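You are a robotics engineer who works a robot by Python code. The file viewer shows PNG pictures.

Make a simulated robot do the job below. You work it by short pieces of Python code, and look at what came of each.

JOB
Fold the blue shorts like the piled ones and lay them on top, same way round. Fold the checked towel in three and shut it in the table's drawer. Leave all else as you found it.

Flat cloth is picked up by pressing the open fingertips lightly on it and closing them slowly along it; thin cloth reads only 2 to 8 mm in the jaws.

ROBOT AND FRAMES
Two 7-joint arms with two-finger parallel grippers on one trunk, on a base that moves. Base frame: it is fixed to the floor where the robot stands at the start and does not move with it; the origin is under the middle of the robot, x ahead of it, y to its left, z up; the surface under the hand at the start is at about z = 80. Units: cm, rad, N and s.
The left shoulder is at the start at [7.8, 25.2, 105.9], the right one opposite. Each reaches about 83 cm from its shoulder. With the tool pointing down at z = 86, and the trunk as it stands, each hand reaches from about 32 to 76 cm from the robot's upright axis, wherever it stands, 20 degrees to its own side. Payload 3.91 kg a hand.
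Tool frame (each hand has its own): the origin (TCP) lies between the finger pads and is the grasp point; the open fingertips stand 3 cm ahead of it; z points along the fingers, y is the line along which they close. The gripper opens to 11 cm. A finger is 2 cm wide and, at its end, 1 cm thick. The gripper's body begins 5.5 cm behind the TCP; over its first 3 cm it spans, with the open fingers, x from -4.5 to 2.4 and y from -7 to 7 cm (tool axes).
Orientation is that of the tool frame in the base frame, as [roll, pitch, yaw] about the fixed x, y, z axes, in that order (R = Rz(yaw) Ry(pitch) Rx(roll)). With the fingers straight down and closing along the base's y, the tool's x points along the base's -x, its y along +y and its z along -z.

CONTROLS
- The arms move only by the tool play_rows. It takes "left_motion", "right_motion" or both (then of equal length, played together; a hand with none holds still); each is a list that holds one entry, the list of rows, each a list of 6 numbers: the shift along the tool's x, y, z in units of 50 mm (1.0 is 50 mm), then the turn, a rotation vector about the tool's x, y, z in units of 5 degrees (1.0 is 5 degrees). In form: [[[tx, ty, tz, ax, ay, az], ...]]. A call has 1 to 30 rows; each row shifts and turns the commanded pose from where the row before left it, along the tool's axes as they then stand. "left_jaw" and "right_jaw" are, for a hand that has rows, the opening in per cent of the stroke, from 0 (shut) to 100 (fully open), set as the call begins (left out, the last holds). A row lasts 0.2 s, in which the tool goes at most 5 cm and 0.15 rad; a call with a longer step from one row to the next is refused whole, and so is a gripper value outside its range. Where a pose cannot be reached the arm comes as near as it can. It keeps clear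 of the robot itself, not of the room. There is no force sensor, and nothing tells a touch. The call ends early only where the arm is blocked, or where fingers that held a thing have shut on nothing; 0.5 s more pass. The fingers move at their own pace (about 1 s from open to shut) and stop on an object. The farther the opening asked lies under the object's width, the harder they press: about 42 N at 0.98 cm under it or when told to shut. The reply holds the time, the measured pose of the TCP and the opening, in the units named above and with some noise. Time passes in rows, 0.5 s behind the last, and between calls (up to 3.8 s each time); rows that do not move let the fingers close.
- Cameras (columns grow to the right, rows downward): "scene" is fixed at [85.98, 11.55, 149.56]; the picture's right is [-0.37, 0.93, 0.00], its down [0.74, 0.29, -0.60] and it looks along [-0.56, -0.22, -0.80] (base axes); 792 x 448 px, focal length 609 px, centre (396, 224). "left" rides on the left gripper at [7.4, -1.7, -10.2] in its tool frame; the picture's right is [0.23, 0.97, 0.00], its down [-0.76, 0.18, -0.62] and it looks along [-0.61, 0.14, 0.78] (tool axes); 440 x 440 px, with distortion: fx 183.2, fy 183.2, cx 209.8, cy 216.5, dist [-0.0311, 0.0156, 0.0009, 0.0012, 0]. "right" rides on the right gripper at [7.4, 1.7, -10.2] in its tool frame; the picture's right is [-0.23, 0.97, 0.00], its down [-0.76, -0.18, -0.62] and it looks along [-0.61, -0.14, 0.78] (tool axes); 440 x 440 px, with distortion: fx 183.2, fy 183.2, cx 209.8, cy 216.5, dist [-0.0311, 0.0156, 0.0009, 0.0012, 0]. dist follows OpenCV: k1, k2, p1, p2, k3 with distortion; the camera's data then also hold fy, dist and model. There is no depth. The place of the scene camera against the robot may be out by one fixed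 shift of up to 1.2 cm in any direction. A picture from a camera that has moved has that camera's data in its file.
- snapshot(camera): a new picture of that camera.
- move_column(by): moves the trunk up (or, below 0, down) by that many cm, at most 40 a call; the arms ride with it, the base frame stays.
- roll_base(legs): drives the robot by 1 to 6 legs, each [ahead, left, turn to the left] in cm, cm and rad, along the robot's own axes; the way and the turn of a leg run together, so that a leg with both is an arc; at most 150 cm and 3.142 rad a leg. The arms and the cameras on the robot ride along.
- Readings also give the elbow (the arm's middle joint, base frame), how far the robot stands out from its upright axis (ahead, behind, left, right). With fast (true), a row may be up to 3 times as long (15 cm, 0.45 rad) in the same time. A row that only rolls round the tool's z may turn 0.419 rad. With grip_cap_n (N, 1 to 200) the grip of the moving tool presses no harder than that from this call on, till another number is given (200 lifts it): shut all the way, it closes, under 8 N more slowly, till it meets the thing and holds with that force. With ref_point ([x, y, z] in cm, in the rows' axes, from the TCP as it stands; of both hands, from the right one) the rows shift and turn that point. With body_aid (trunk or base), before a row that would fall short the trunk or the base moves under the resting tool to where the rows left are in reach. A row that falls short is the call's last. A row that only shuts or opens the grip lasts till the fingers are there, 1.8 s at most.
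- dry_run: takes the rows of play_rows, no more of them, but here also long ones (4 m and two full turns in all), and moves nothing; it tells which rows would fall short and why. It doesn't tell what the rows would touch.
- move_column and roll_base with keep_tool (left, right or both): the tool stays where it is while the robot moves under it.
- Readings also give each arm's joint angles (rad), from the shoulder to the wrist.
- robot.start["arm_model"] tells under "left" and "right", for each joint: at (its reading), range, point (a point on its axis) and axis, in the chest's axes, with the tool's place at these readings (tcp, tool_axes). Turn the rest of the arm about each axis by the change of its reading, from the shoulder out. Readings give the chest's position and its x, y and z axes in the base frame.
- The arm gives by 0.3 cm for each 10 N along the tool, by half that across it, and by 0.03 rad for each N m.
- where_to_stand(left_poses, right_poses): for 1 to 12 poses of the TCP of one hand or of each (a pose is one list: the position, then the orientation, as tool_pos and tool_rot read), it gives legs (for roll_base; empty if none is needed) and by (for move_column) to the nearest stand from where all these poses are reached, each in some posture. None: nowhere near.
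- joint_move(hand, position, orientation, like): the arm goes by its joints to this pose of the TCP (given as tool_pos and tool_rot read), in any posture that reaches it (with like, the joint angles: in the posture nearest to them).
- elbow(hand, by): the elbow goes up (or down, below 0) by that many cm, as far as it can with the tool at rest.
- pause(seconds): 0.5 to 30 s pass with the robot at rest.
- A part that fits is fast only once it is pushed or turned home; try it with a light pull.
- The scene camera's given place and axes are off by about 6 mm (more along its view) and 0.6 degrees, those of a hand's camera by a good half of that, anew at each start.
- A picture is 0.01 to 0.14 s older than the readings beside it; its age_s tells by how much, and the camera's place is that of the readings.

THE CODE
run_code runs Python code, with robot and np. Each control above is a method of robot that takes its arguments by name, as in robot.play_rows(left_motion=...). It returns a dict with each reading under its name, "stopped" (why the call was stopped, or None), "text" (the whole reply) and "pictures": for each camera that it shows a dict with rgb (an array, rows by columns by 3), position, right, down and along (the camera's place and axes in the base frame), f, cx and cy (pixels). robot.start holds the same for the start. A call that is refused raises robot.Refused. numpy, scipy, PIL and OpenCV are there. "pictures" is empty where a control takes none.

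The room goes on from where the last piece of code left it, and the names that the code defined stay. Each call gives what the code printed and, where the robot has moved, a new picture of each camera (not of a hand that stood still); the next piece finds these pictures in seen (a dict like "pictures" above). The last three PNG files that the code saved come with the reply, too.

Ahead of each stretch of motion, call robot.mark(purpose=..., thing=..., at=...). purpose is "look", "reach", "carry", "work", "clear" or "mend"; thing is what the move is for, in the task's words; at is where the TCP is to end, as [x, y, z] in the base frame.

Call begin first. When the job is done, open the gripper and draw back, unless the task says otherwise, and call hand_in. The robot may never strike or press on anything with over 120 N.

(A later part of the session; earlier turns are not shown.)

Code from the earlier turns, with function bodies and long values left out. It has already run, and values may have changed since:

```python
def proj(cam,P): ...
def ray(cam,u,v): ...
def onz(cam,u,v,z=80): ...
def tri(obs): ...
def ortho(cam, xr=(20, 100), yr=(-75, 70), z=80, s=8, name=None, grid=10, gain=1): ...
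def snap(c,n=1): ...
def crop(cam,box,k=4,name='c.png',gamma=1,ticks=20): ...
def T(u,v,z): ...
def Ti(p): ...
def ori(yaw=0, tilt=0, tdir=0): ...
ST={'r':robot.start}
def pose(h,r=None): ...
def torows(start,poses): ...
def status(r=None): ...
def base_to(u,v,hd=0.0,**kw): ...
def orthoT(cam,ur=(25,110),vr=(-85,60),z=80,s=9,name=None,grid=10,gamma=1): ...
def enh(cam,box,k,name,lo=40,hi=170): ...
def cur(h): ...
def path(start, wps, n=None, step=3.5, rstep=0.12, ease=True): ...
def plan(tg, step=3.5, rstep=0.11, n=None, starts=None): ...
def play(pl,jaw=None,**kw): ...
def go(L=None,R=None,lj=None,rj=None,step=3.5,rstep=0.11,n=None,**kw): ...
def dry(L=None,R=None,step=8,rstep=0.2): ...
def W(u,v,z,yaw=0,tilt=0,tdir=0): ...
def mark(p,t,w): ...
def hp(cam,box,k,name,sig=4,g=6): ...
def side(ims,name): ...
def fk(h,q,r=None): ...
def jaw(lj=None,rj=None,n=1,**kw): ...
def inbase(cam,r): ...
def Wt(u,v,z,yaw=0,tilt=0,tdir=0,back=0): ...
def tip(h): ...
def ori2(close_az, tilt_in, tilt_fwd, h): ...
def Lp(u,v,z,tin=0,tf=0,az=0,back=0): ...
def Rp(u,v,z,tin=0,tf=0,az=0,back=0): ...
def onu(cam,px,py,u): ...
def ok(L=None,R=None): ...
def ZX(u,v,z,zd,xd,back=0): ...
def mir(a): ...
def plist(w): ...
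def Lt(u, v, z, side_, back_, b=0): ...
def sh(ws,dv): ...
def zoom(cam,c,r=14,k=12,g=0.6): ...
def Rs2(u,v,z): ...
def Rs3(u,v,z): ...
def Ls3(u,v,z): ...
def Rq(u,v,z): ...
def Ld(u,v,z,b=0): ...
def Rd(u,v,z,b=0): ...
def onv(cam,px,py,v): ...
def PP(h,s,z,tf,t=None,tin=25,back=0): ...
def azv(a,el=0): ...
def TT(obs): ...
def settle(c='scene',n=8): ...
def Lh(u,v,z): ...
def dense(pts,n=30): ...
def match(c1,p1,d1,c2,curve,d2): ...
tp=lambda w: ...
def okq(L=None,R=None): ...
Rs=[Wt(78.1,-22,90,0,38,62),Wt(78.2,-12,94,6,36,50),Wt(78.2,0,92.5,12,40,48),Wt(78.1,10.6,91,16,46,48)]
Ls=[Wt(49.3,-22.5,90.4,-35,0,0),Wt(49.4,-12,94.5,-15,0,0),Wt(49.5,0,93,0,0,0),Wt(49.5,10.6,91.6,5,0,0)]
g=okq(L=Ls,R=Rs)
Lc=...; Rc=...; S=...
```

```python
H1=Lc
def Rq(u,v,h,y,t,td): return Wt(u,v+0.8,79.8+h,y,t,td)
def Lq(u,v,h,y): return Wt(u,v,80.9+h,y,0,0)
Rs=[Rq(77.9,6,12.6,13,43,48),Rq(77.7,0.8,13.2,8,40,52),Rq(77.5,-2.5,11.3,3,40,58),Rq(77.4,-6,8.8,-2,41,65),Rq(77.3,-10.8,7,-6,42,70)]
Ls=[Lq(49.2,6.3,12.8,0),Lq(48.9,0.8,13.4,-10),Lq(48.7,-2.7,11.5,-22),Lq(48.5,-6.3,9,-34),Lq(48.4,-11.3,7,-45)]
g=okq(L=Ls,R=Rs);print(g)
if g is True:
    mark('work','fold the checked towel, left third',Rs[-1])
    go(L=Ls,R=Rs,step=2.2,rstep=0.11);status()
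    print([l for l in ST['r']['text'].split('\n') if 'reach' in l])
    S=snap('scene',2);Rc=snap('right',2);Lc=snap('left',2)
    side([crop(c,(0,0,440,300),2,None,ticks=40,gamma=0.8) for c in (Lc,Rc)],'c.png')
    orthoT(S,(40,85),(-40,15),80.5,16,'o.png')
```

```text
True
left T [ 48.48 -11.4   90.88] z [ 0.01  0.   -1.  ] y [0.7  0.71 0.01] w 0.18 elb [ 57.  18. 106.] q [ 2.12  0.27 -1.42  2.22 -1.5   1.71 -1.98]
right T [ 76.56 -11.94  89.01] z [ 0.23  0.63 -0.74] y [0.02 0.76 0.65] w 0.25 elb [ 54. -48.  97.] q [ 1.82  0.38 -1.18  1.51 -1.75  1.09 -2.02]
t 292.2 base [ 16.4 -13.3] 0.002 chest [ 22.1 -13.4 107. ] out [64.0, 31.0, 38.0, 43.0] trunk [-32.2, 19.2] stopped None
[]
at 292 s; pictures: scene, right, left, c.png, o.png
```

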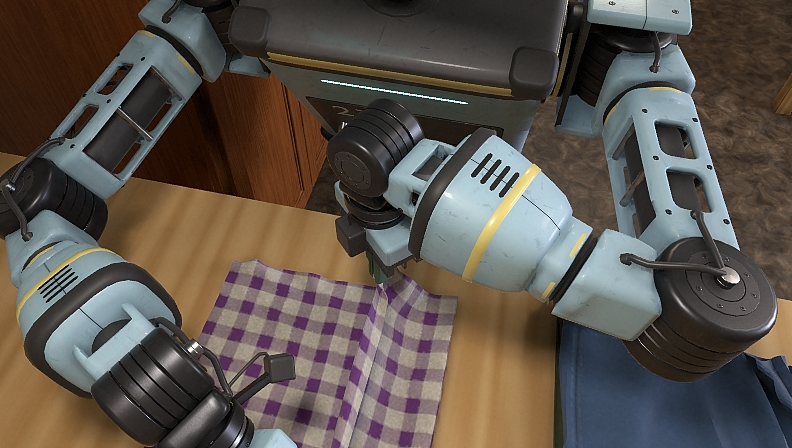

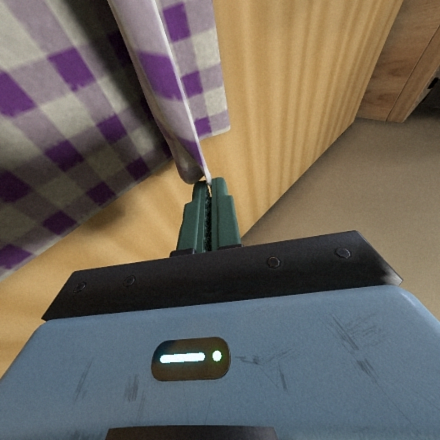

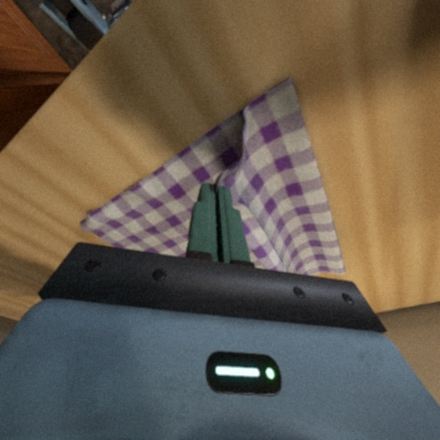

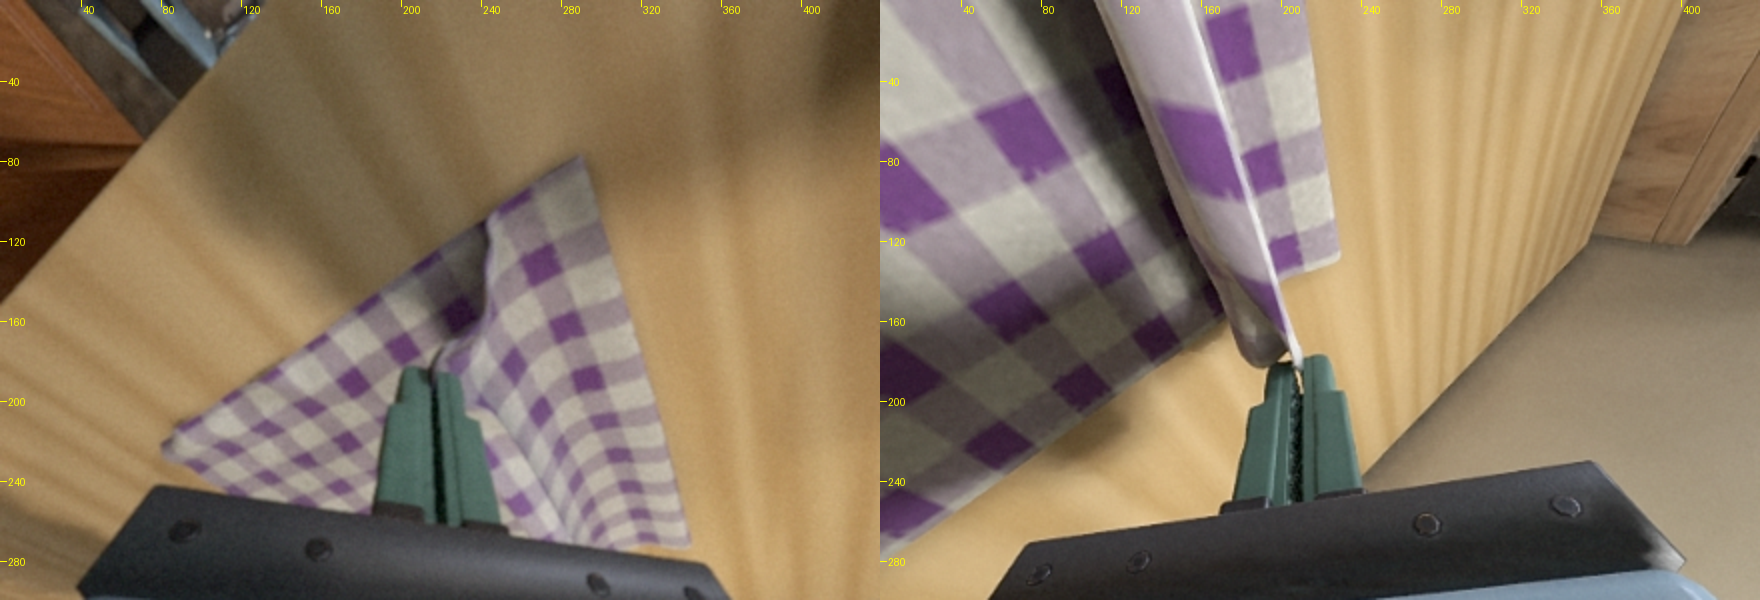

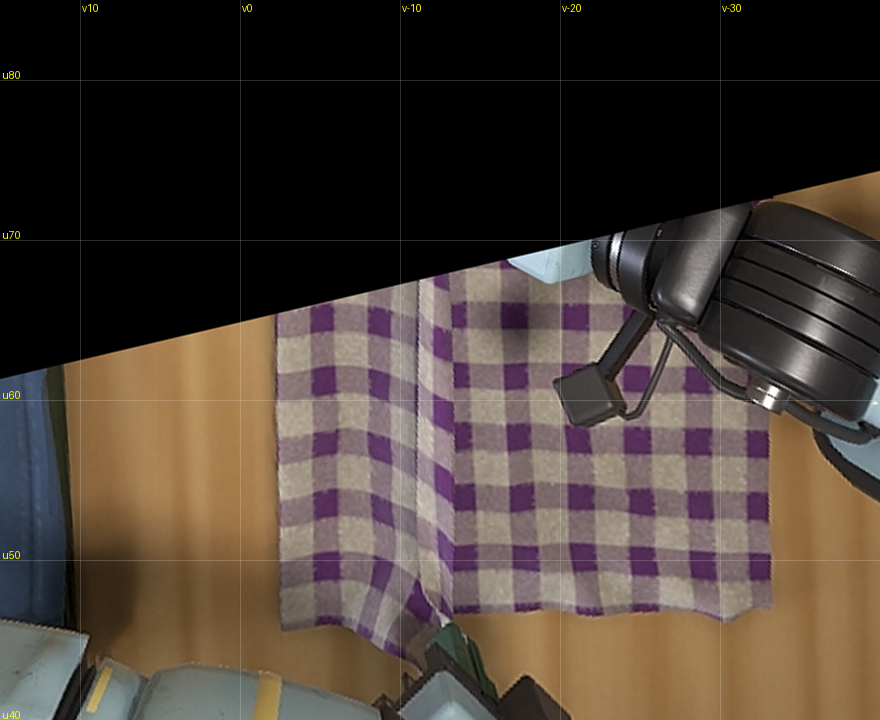

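```python
Rs=[Rq(77.4,-4,11.5,0,41,62),Rq(77.5,2,13.3,5,41,55),Rq(77.5,5,12.8,7,42,55),Rq(77.4,3.3,11.8,5,41,57),Rq(77.3,0.3,10.1,2,41,60),Rq(77.2,-3,8,-2,41,65),Rq(77.2,-7.2,6.6,-5,42,70)]
Ls=[Lq(48.4,-4.2,11.7,-38),Lq(48.5,2,13.5,-30),Lq(48.5,5.2,13,-28),Lq(48.4,3.4,12,-30),Lq(48.4,0.2,10.3,-34),Lq(48.3,-3.2,8.2,-40),Lq(48.3,-7.6,6.6,-45)]
g=okq(L=Ls,R=Rs);print(g)
if g is True:
    mark('work','fold the checked towel, left third',Rs[-1])
    go(L=Ls,R=Rs,step=2.4,rstep=0.11);status()
    print([l for l in ST['r']['text'].split('\n') if 'reach' in l])
    S=snap('scene',2);Rc=snap('right',2);Lc=snap('left',2)
    side([crop(c,(0,0,440,300),2,None,ticks=40,gamma=0.8) for c in (Lc,Rc)],'c.png')
    orthoT(S,(40,85),(-40,15),80.5,16,'o.png')
```

```text
True
left T [48.34 -7.71 90.51] z [ 0.01  0.   -1.  ] y [0.7  0.71 0.01] w 0.18 elb [ 56.  22. 105.] q [ 2.09  0.39 -1.4   2.31 -1.5   1.72 -2.  ]
right T [76.45 -8.29 88.58] z [ 0.23  0.63 -0.74] y [-0.    0.76  0.64] w 0.25 elb [ 55. -45.  97.] q [ 1.83  0.29 -1.21  1.46 -1.78  1.07 -2.  ]
t 295.9 base [ 16.4 -13.3] 0.002 chest [ 22.1 -13.4 106.9] out [64.0, 31.0, 42.0, 40.0] trunk [-32.2, 19.2] stopped None
[]
at 296 s; pictures: scene, right, left, c.png, o.png
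```

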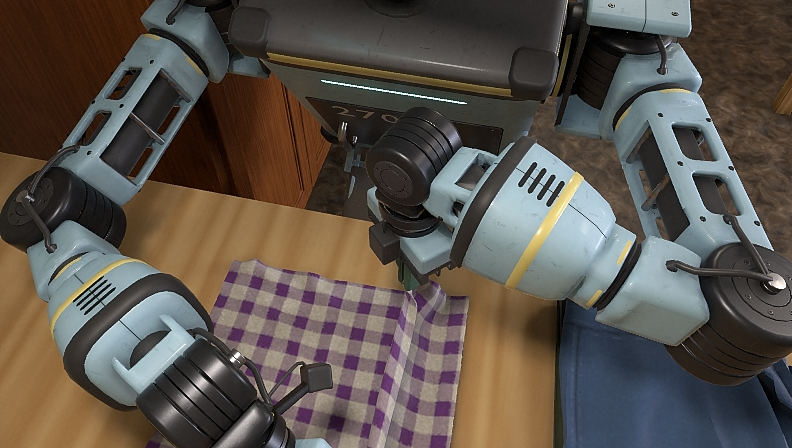

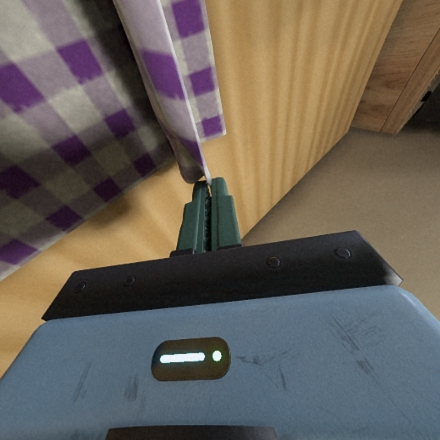

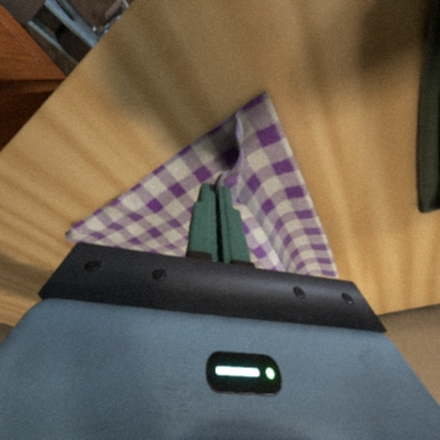

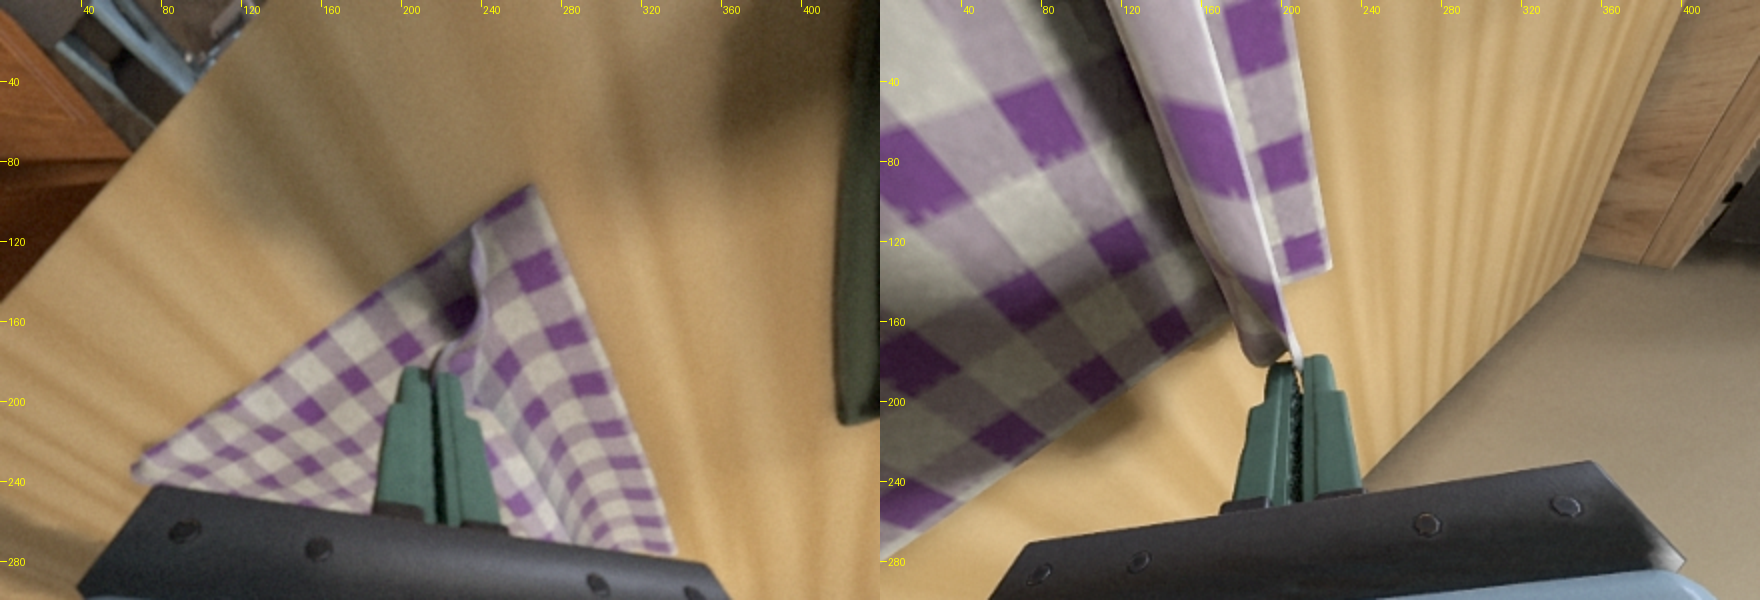

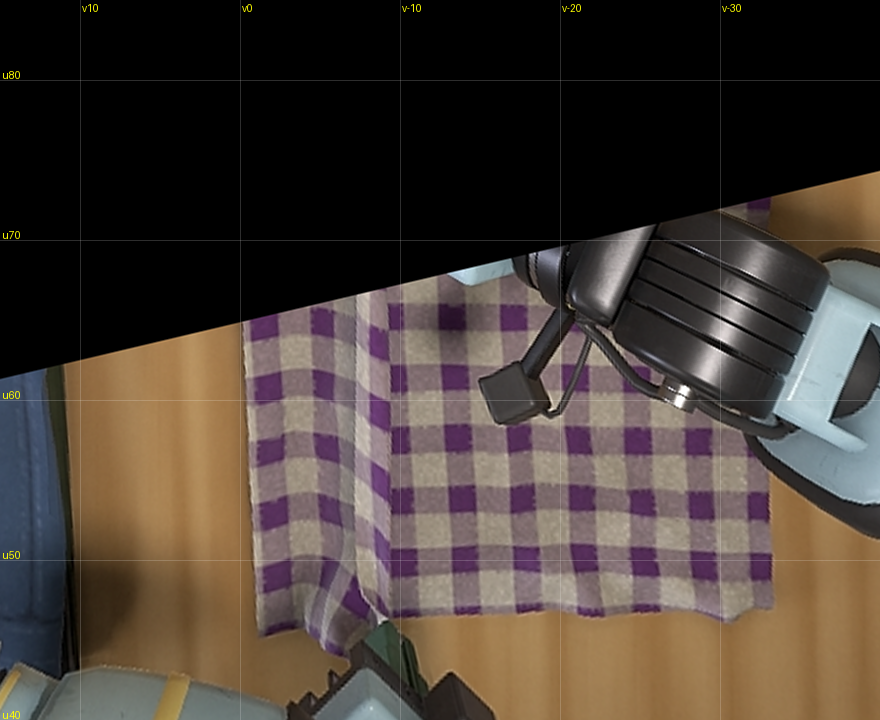

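```python
go(L=[Lq(48.2,-9.3,5.8,-45)],R=[Rq(77.2,-8.7,5.8,-5,42,70)],n=2)
Rs=[Rq(77.0,-11,6.8,-5,42,70),Rq(75.5,-17,11.5,-5,38,70)]
Ls=[Lq(47.8,-11,7.2,-45),Lq(47.5,-13,13,-40)]
mark('clear','checked towel, left third',Rs[-1])
go(L=Ls,R=Rs,lj=35,rj=35,step=2.5)
S=snap('scene',2);Rc=snap('right',2);Lc=snap('left',2)
side([crop(c,(0,0,440,300),2,None,ticks=40,gamma=0.8) for c in (Lc,Rc)],'c.png')
side([orthoT(c,(40,85),(-40,8),80.5,13,None,gamma=0.8) for c in (S,Lc,Rc)],'o.png')
```

```text
at 299 s; pictures: scene, right, left, c.png, o.png
```

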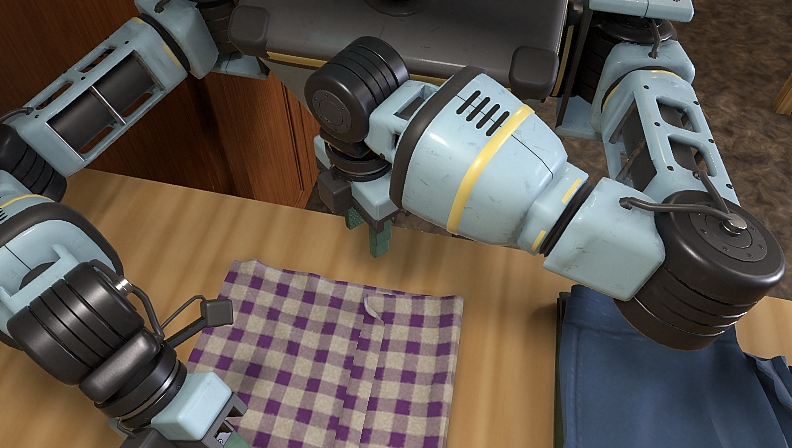

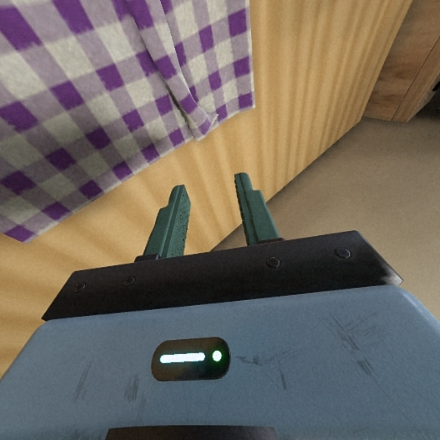

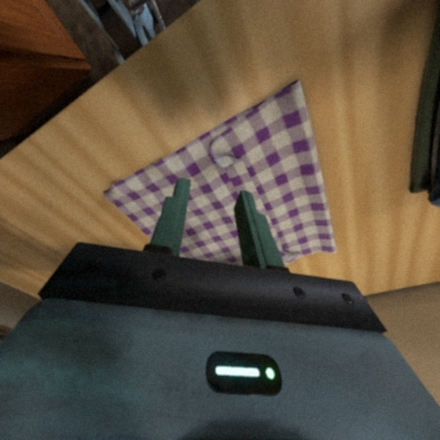

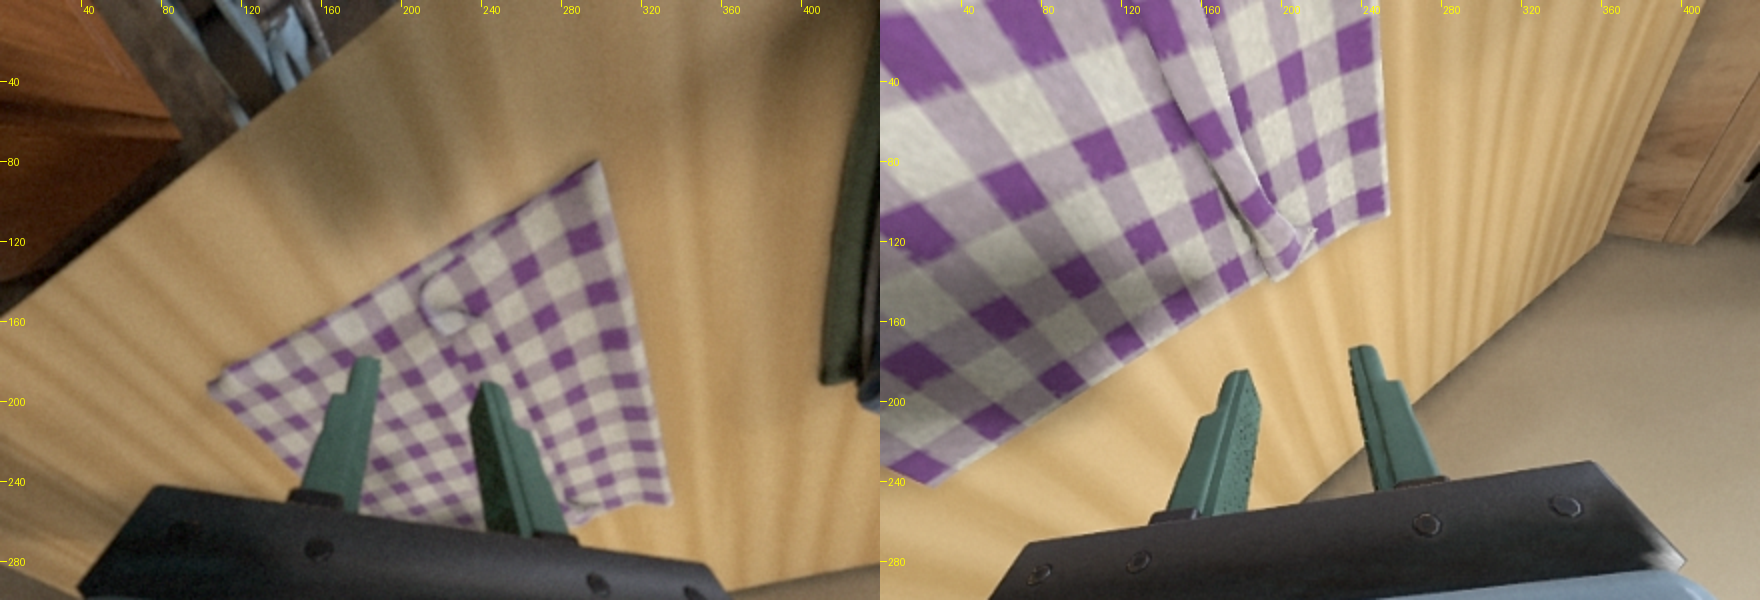

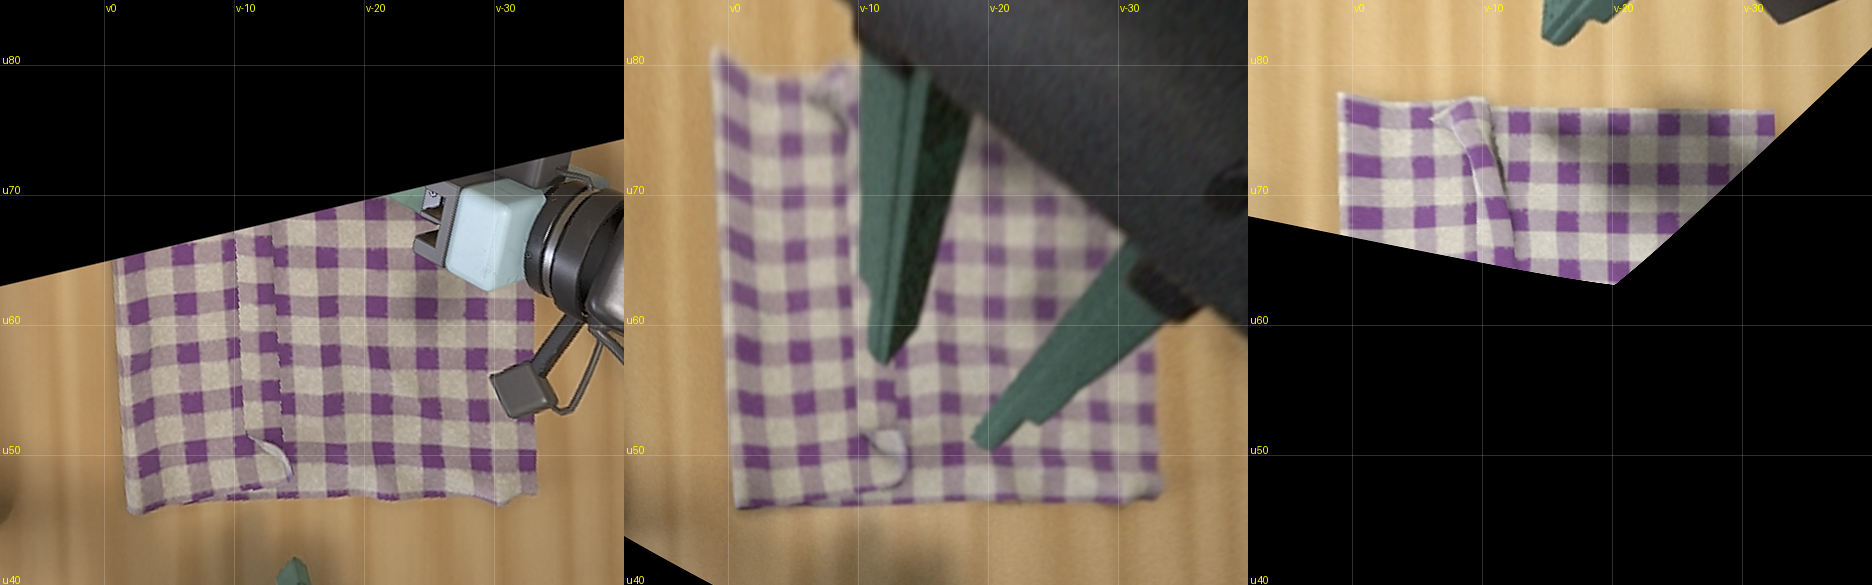

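```python
Ls=[Wt(54,-5,91,-30,18,-90),Wt(64,-3.3,84.5,-20,32,-90),Wt(64,-3.8,82.2,-20,32,-90)]
Rs=[Wt(71,-17,90,-45,38,80),Wt(64.5,-11,84,-90,40,90),Wt(64.5,-9.6,81.6,-90,40,90)]
g=okq(L=Ls,R=Rs);print(g)
if g is True:
    mark('mend','checked towel, turned-back hem',Rs[-1])
    go(L=Ls,R=Rs,lj=0,rj=100,rstep=0.125);status()
    print([l for l in ST['r']['text'].split('\n') if 'reach' in l])
    S=snap('scene',2);Rc=snap('right',2);Lc=snap('left',2)
    side([crop(c,(0,0,440,300),2,None,ticks=40,gamma=0.8) for c in (Lc,Rc)],'c.png')
    side([orthoT(c,(50,80),(-22,4),80.4,24,None,gamma=0.8,grid=2) for c in (Lc,Rc)],'o.png')
```

```text
True
left T [64.02 -2.3  84.69] z [ 0.   -0.53 -0.85] y [ 0.34  0.8  -0.49] w 0.0 elb [48. 34. 98.] q [ 1.75  0.8  -1.26  1.96 -1.55  1.2  -2.42]
right T [ 64.49 -11.64  83.87] z [ 0.    0.64 -0.77] y [1.   0.   0.01] w 11.0 elb [ 52. -51.  93.] q [ 1.66  0.48 -1.21  1.83 -1.72  1.13 -0.37]
t 302.2 base [ 16.4 -13.3] 0.002 chest [ 22.1 -13.3 107.2] out [56.0, 31.0, 54.0, 45.0] trunk [-32.2, 19.2] stopped None
[]
at 302 s; pictures: scene, right, left, c.png, o.png
```

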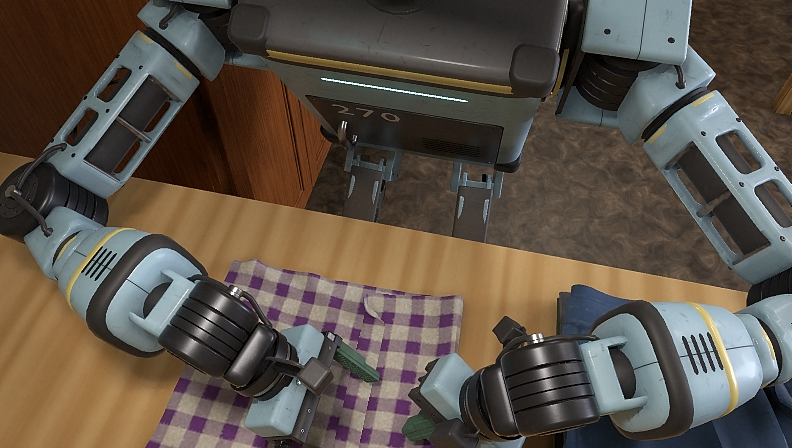

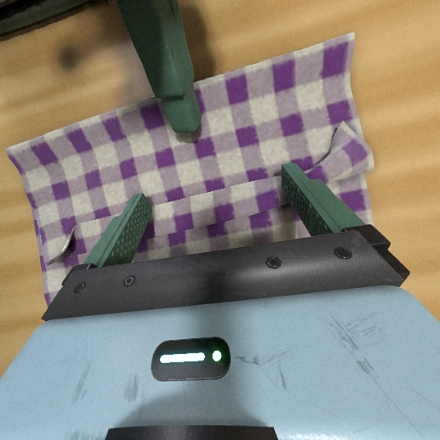

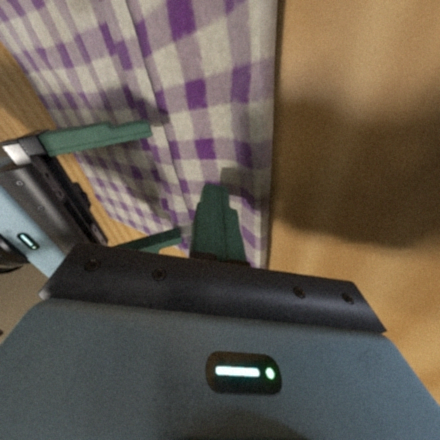

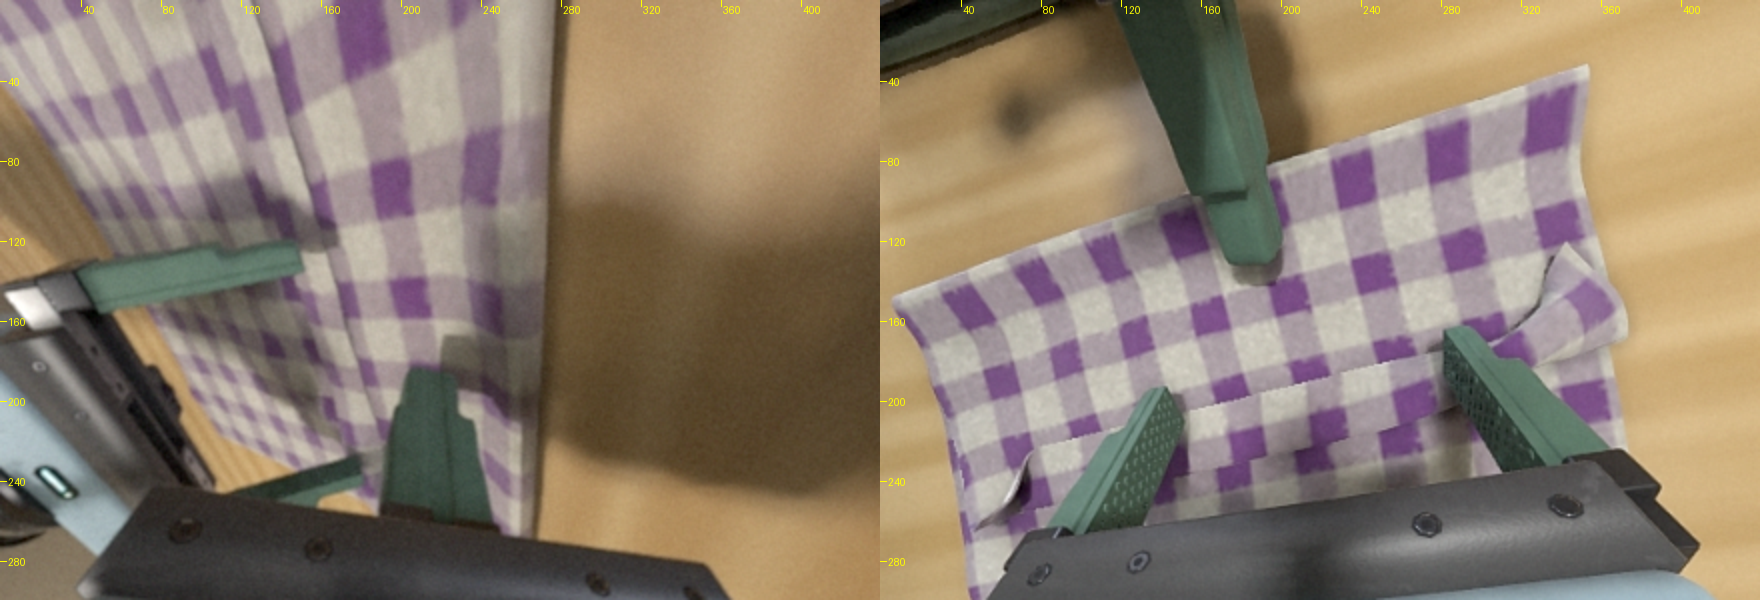

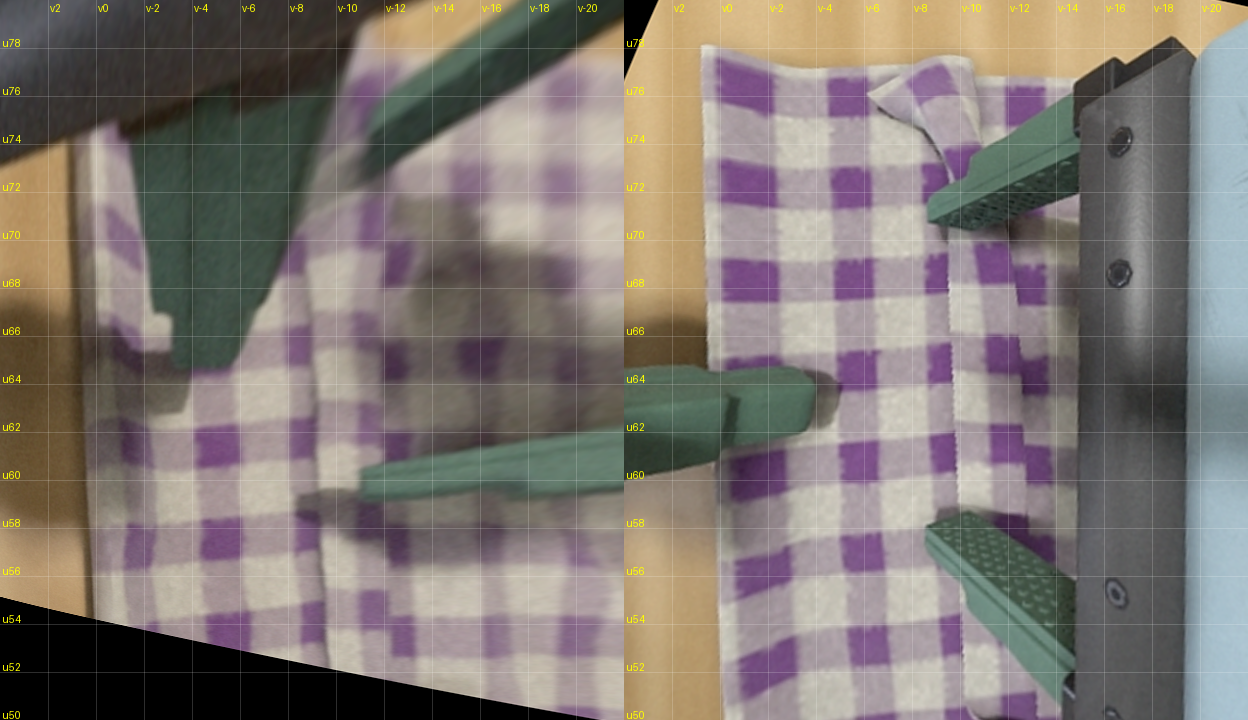

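```python
go(L=[Wt(64,-4.0,80.9,-20,32,-90)],R=[Wt(64.5,-9.8,80.45,-90,40,90)],n=3)
print(tip('left'),tip('right'))
```

```text
[64.06620992 -4.03387682 80.82920157] [64.48564362 -9.88785709 80.58164867]
at 303 s; pictures: scene, right, left
```

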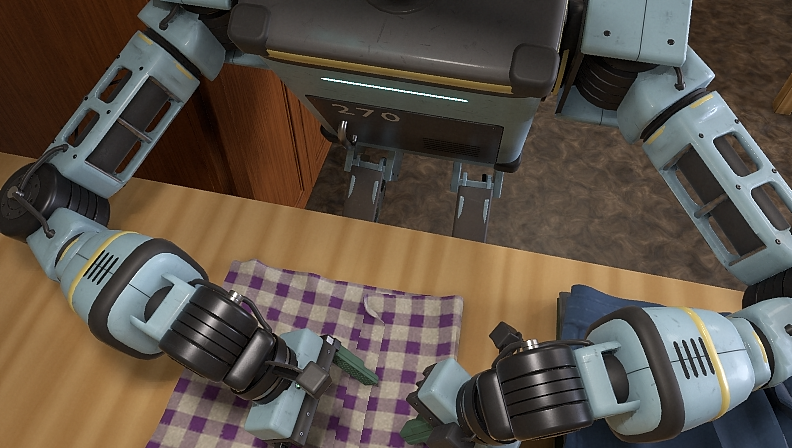

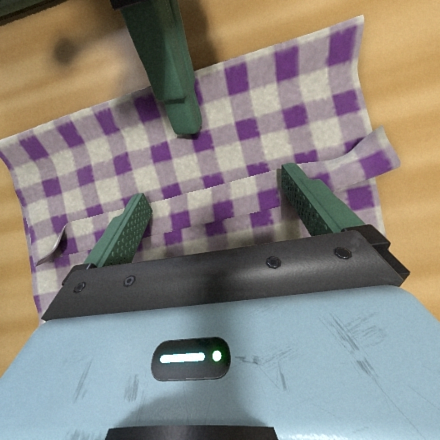

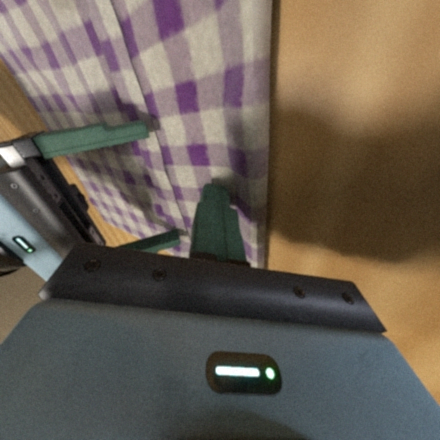

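```python
go(L=[Wt(64,-4.0,80.3,-20,32,-90)],n=2)
print(tip('left'),tip('right'))
```

```text
left off by [ 0.04 -0.06  0.48] 0.008
[64.06211561 -4.0576146  80.77261104] [64.46294677 -9.90473467 80.59164867]
at 304 s; pictures: scene
```

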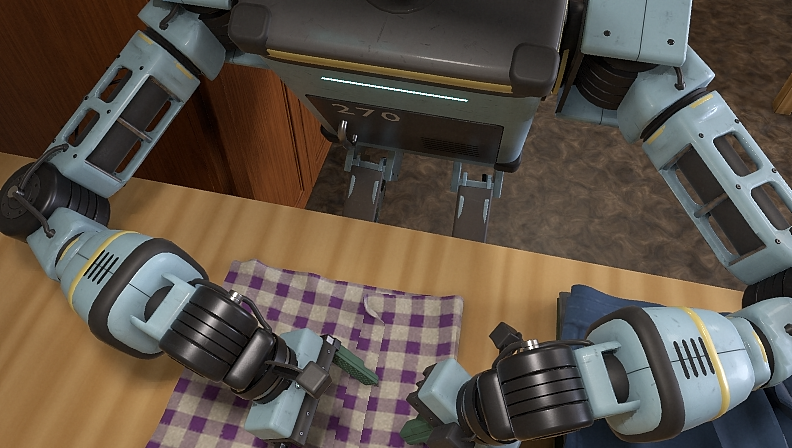

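```python
mark('mend','checked towel, turned-back hem',Wt(64.5,-15.6,80.4,-90,40,90))
go(R=[Wt(64.5,-15.4,80.42,-90,40,90)],step=1.5)
print(tip('left'),tip('right'))
S=snap('scene',2);Rc=snap('right',2);Lc=snap('left',2)
side([crop(c,(0,0,440,300),2,None,ticks=40,gamma=0.8) for c in (Lc,Rc)],'c.png')
side([orthoT(c,(44,80),(-26,4),80.4,22,None,gamma=0.8,grid=2) for c in (S,Rc)],'o.png')
```

```text
right off by [-0.09 -0.17  0.08] 0.007
[64.06702734 -4.08364235 80.77557798] [ 64.42366724 -15.57309735  80.49784619]
at 305 s; pictures: scene, right, c.png, o.png
```

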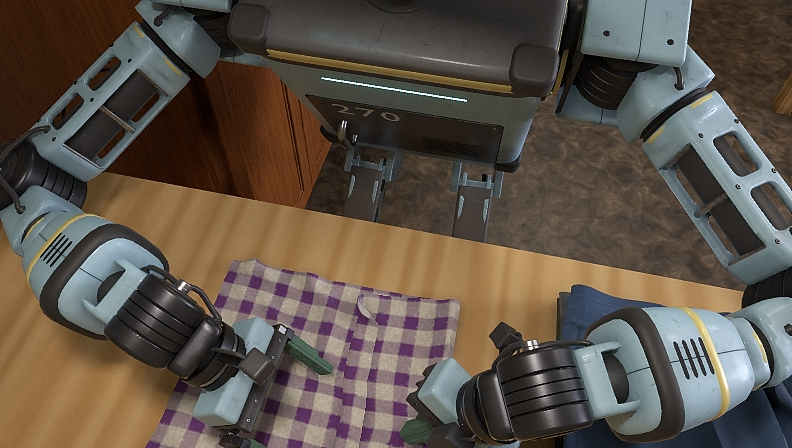

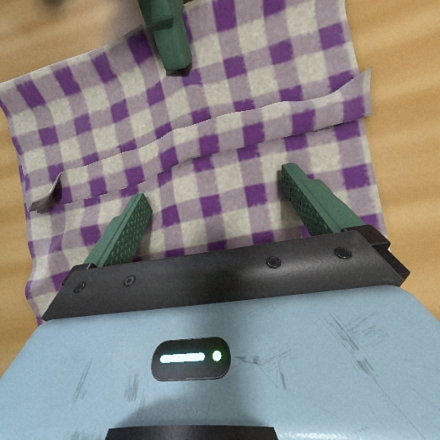

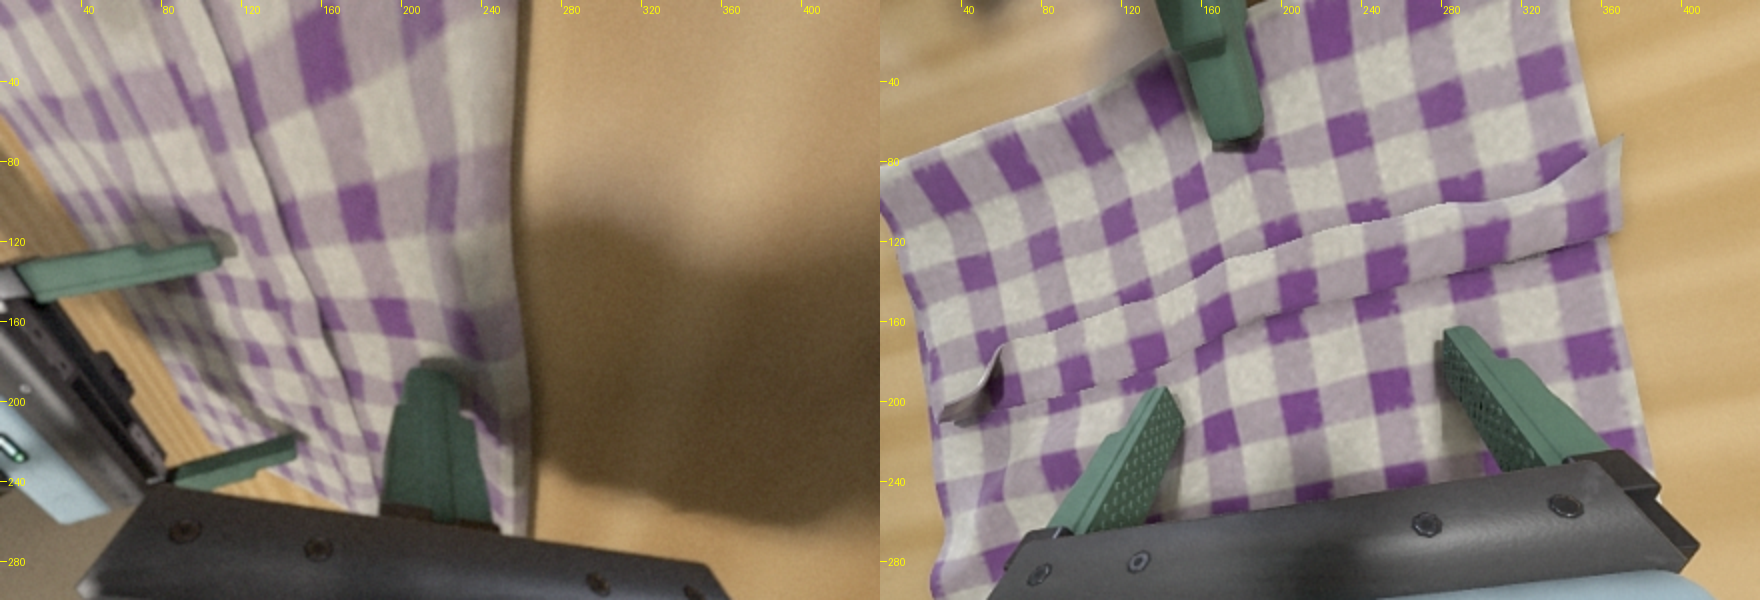

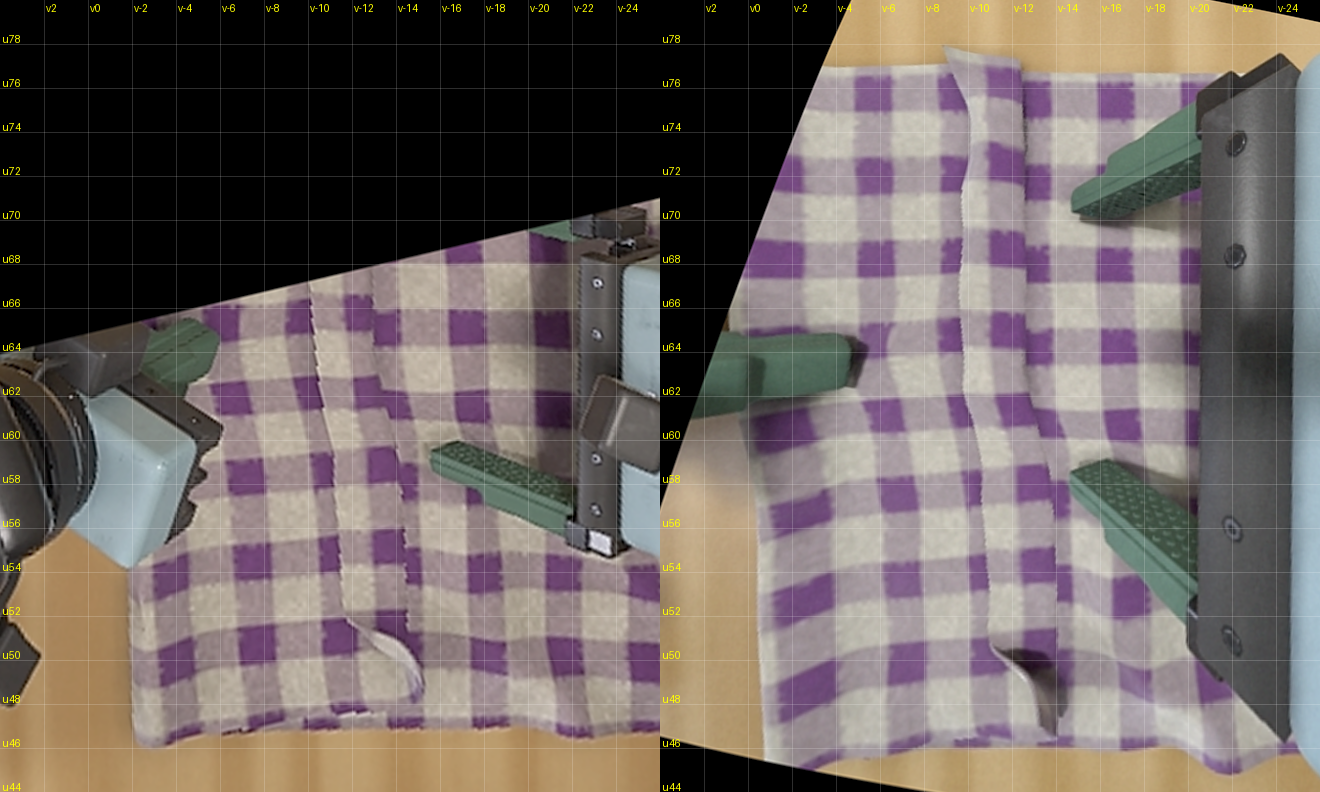

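```python
def Rr(u,v,z,t=30): return Wt(u,v,z,-90,t,90)
w1=[Rr(62,-16,85,37),Rr(50,-11.5,86),Rr(47.6,-10.8,83),Rr(47.6,-10.9,80.85)]
w2=[Rr(47.6,-14.2,80.85),Rr(48.6,-15.0,80.85),Rr(52,-14.4,80.85)]
g=okq(R=w1+w2);print(g)
if g is True:
    mark('mend','checked towel, turned-back hem',w2[-1])
    go(R=w1,rj=0)
    Ra=snap('right',2);Sa=snap('scene',2)
    side([crop(Ra,(120,80,340,260),4,None,gamma=0.8),crop(Sa,(300,250,480,400),4.8,None,gamma=0.8)],'c.png')
    orthoT(Ra,(42,62),(-22,-4),80.4,40,'o.png',gamma=0.8,grid=2)
```

```text
True
at 307 s; pictures: scene, right, c.png, o.png
```

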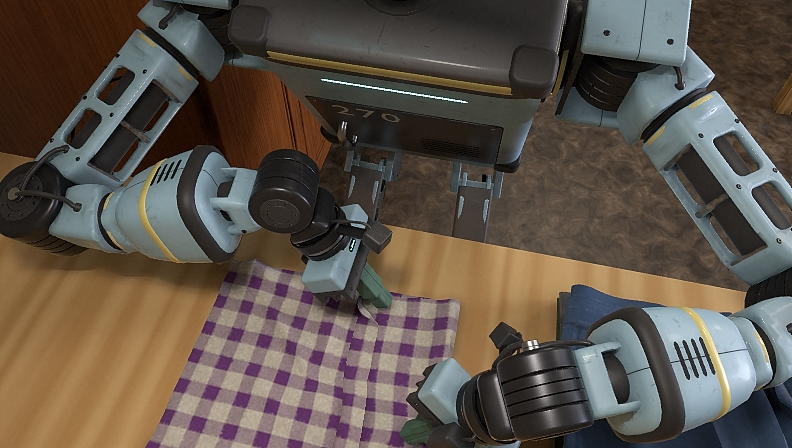

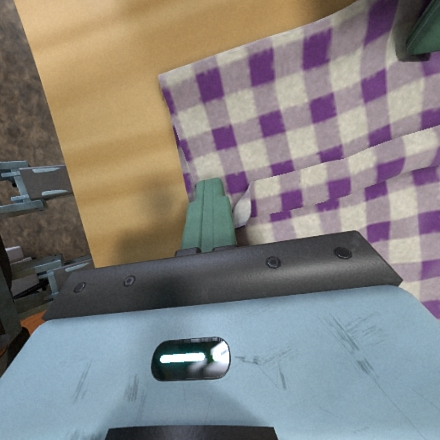

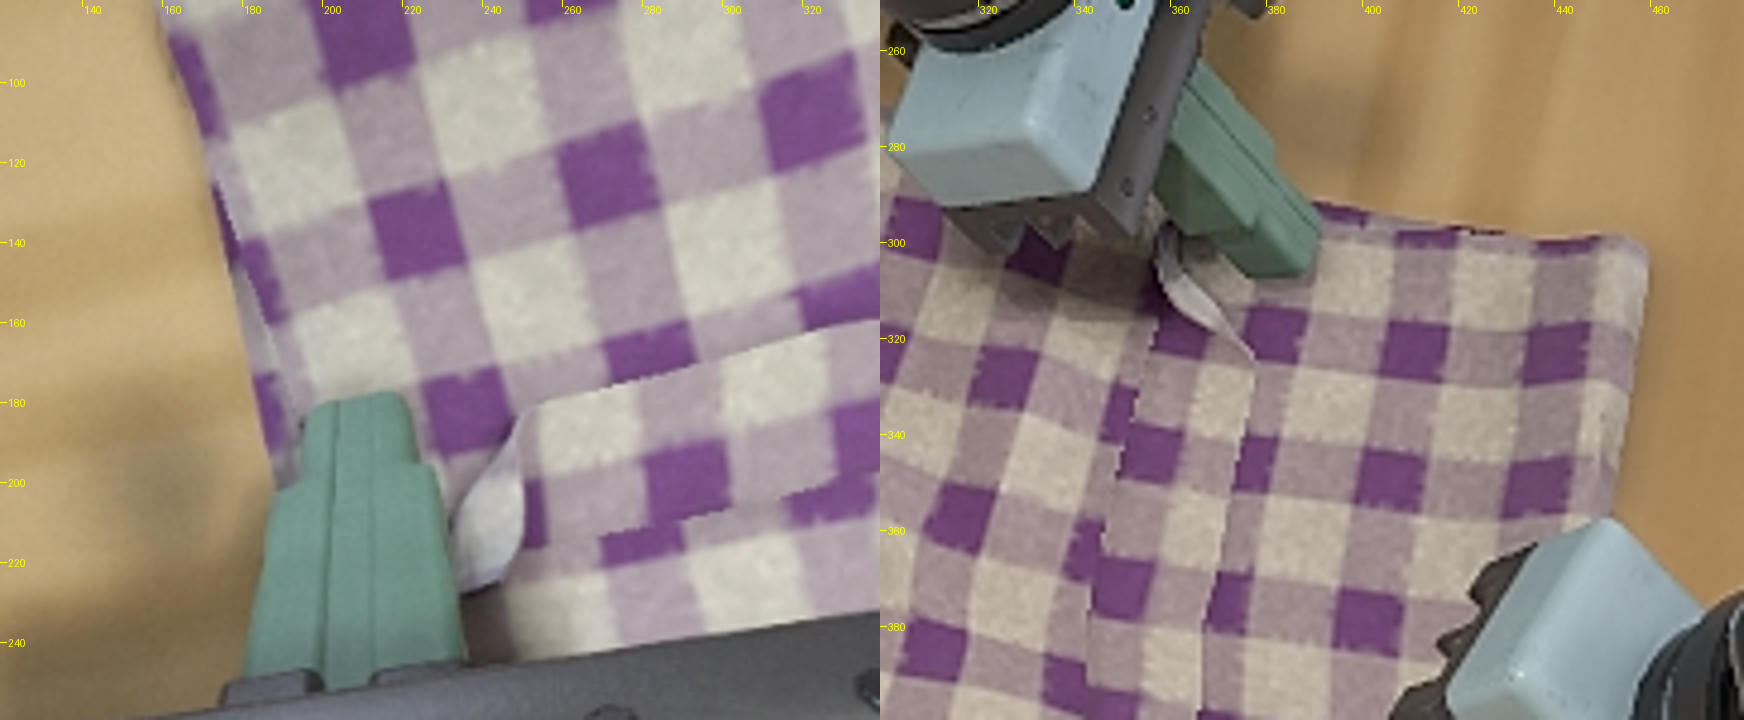

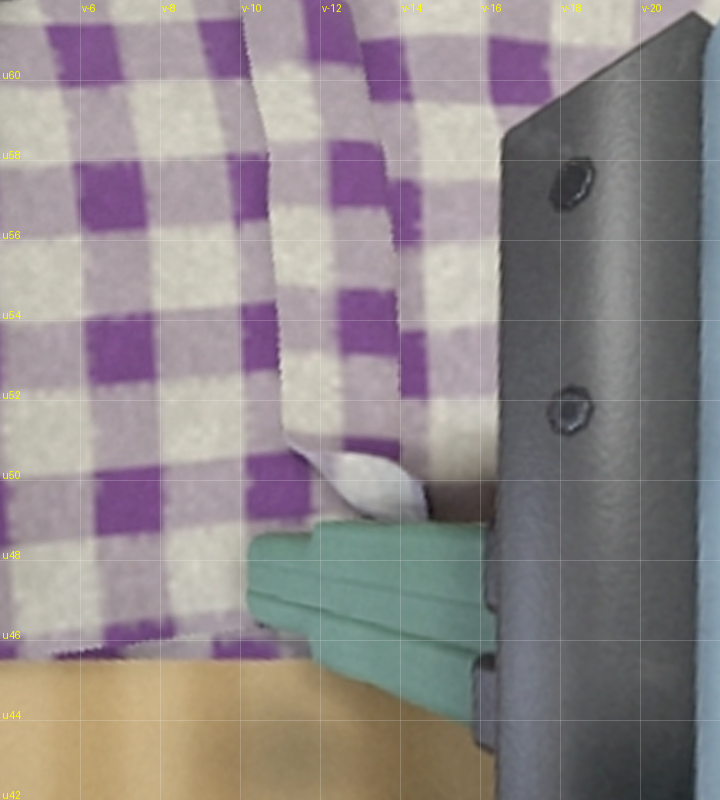

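```python
Sb=S;Rb=Rc
w=Wt(48.3,-14.3,85,-120,22,90)
mark('mend','checked towel, corner of the hem',w)
go(R=[Rr(47.6,-11.0,83.3),w],rj=0,n=5)
jaw(rj=38)
Rc=snap('right',3);S=snap('scene',3)
side([crop(Rc,(140,90,300,250),5.5,None,gamma=0.8),crop(S,(320,260,420,360),8.8,None,gamma=0.8)],'c.png')
side([crop(Rb,(10,150,110,250),7,None,gamma=0.8),crop(Sb,(330,270,410,350),8.8,None,gamma=0.8)],'d.png')
```

```text
t 309.8 widths 0.0 4.18 z 83.32 87.78
at 310 s; pictures: scene, right, c.png, d.png
```

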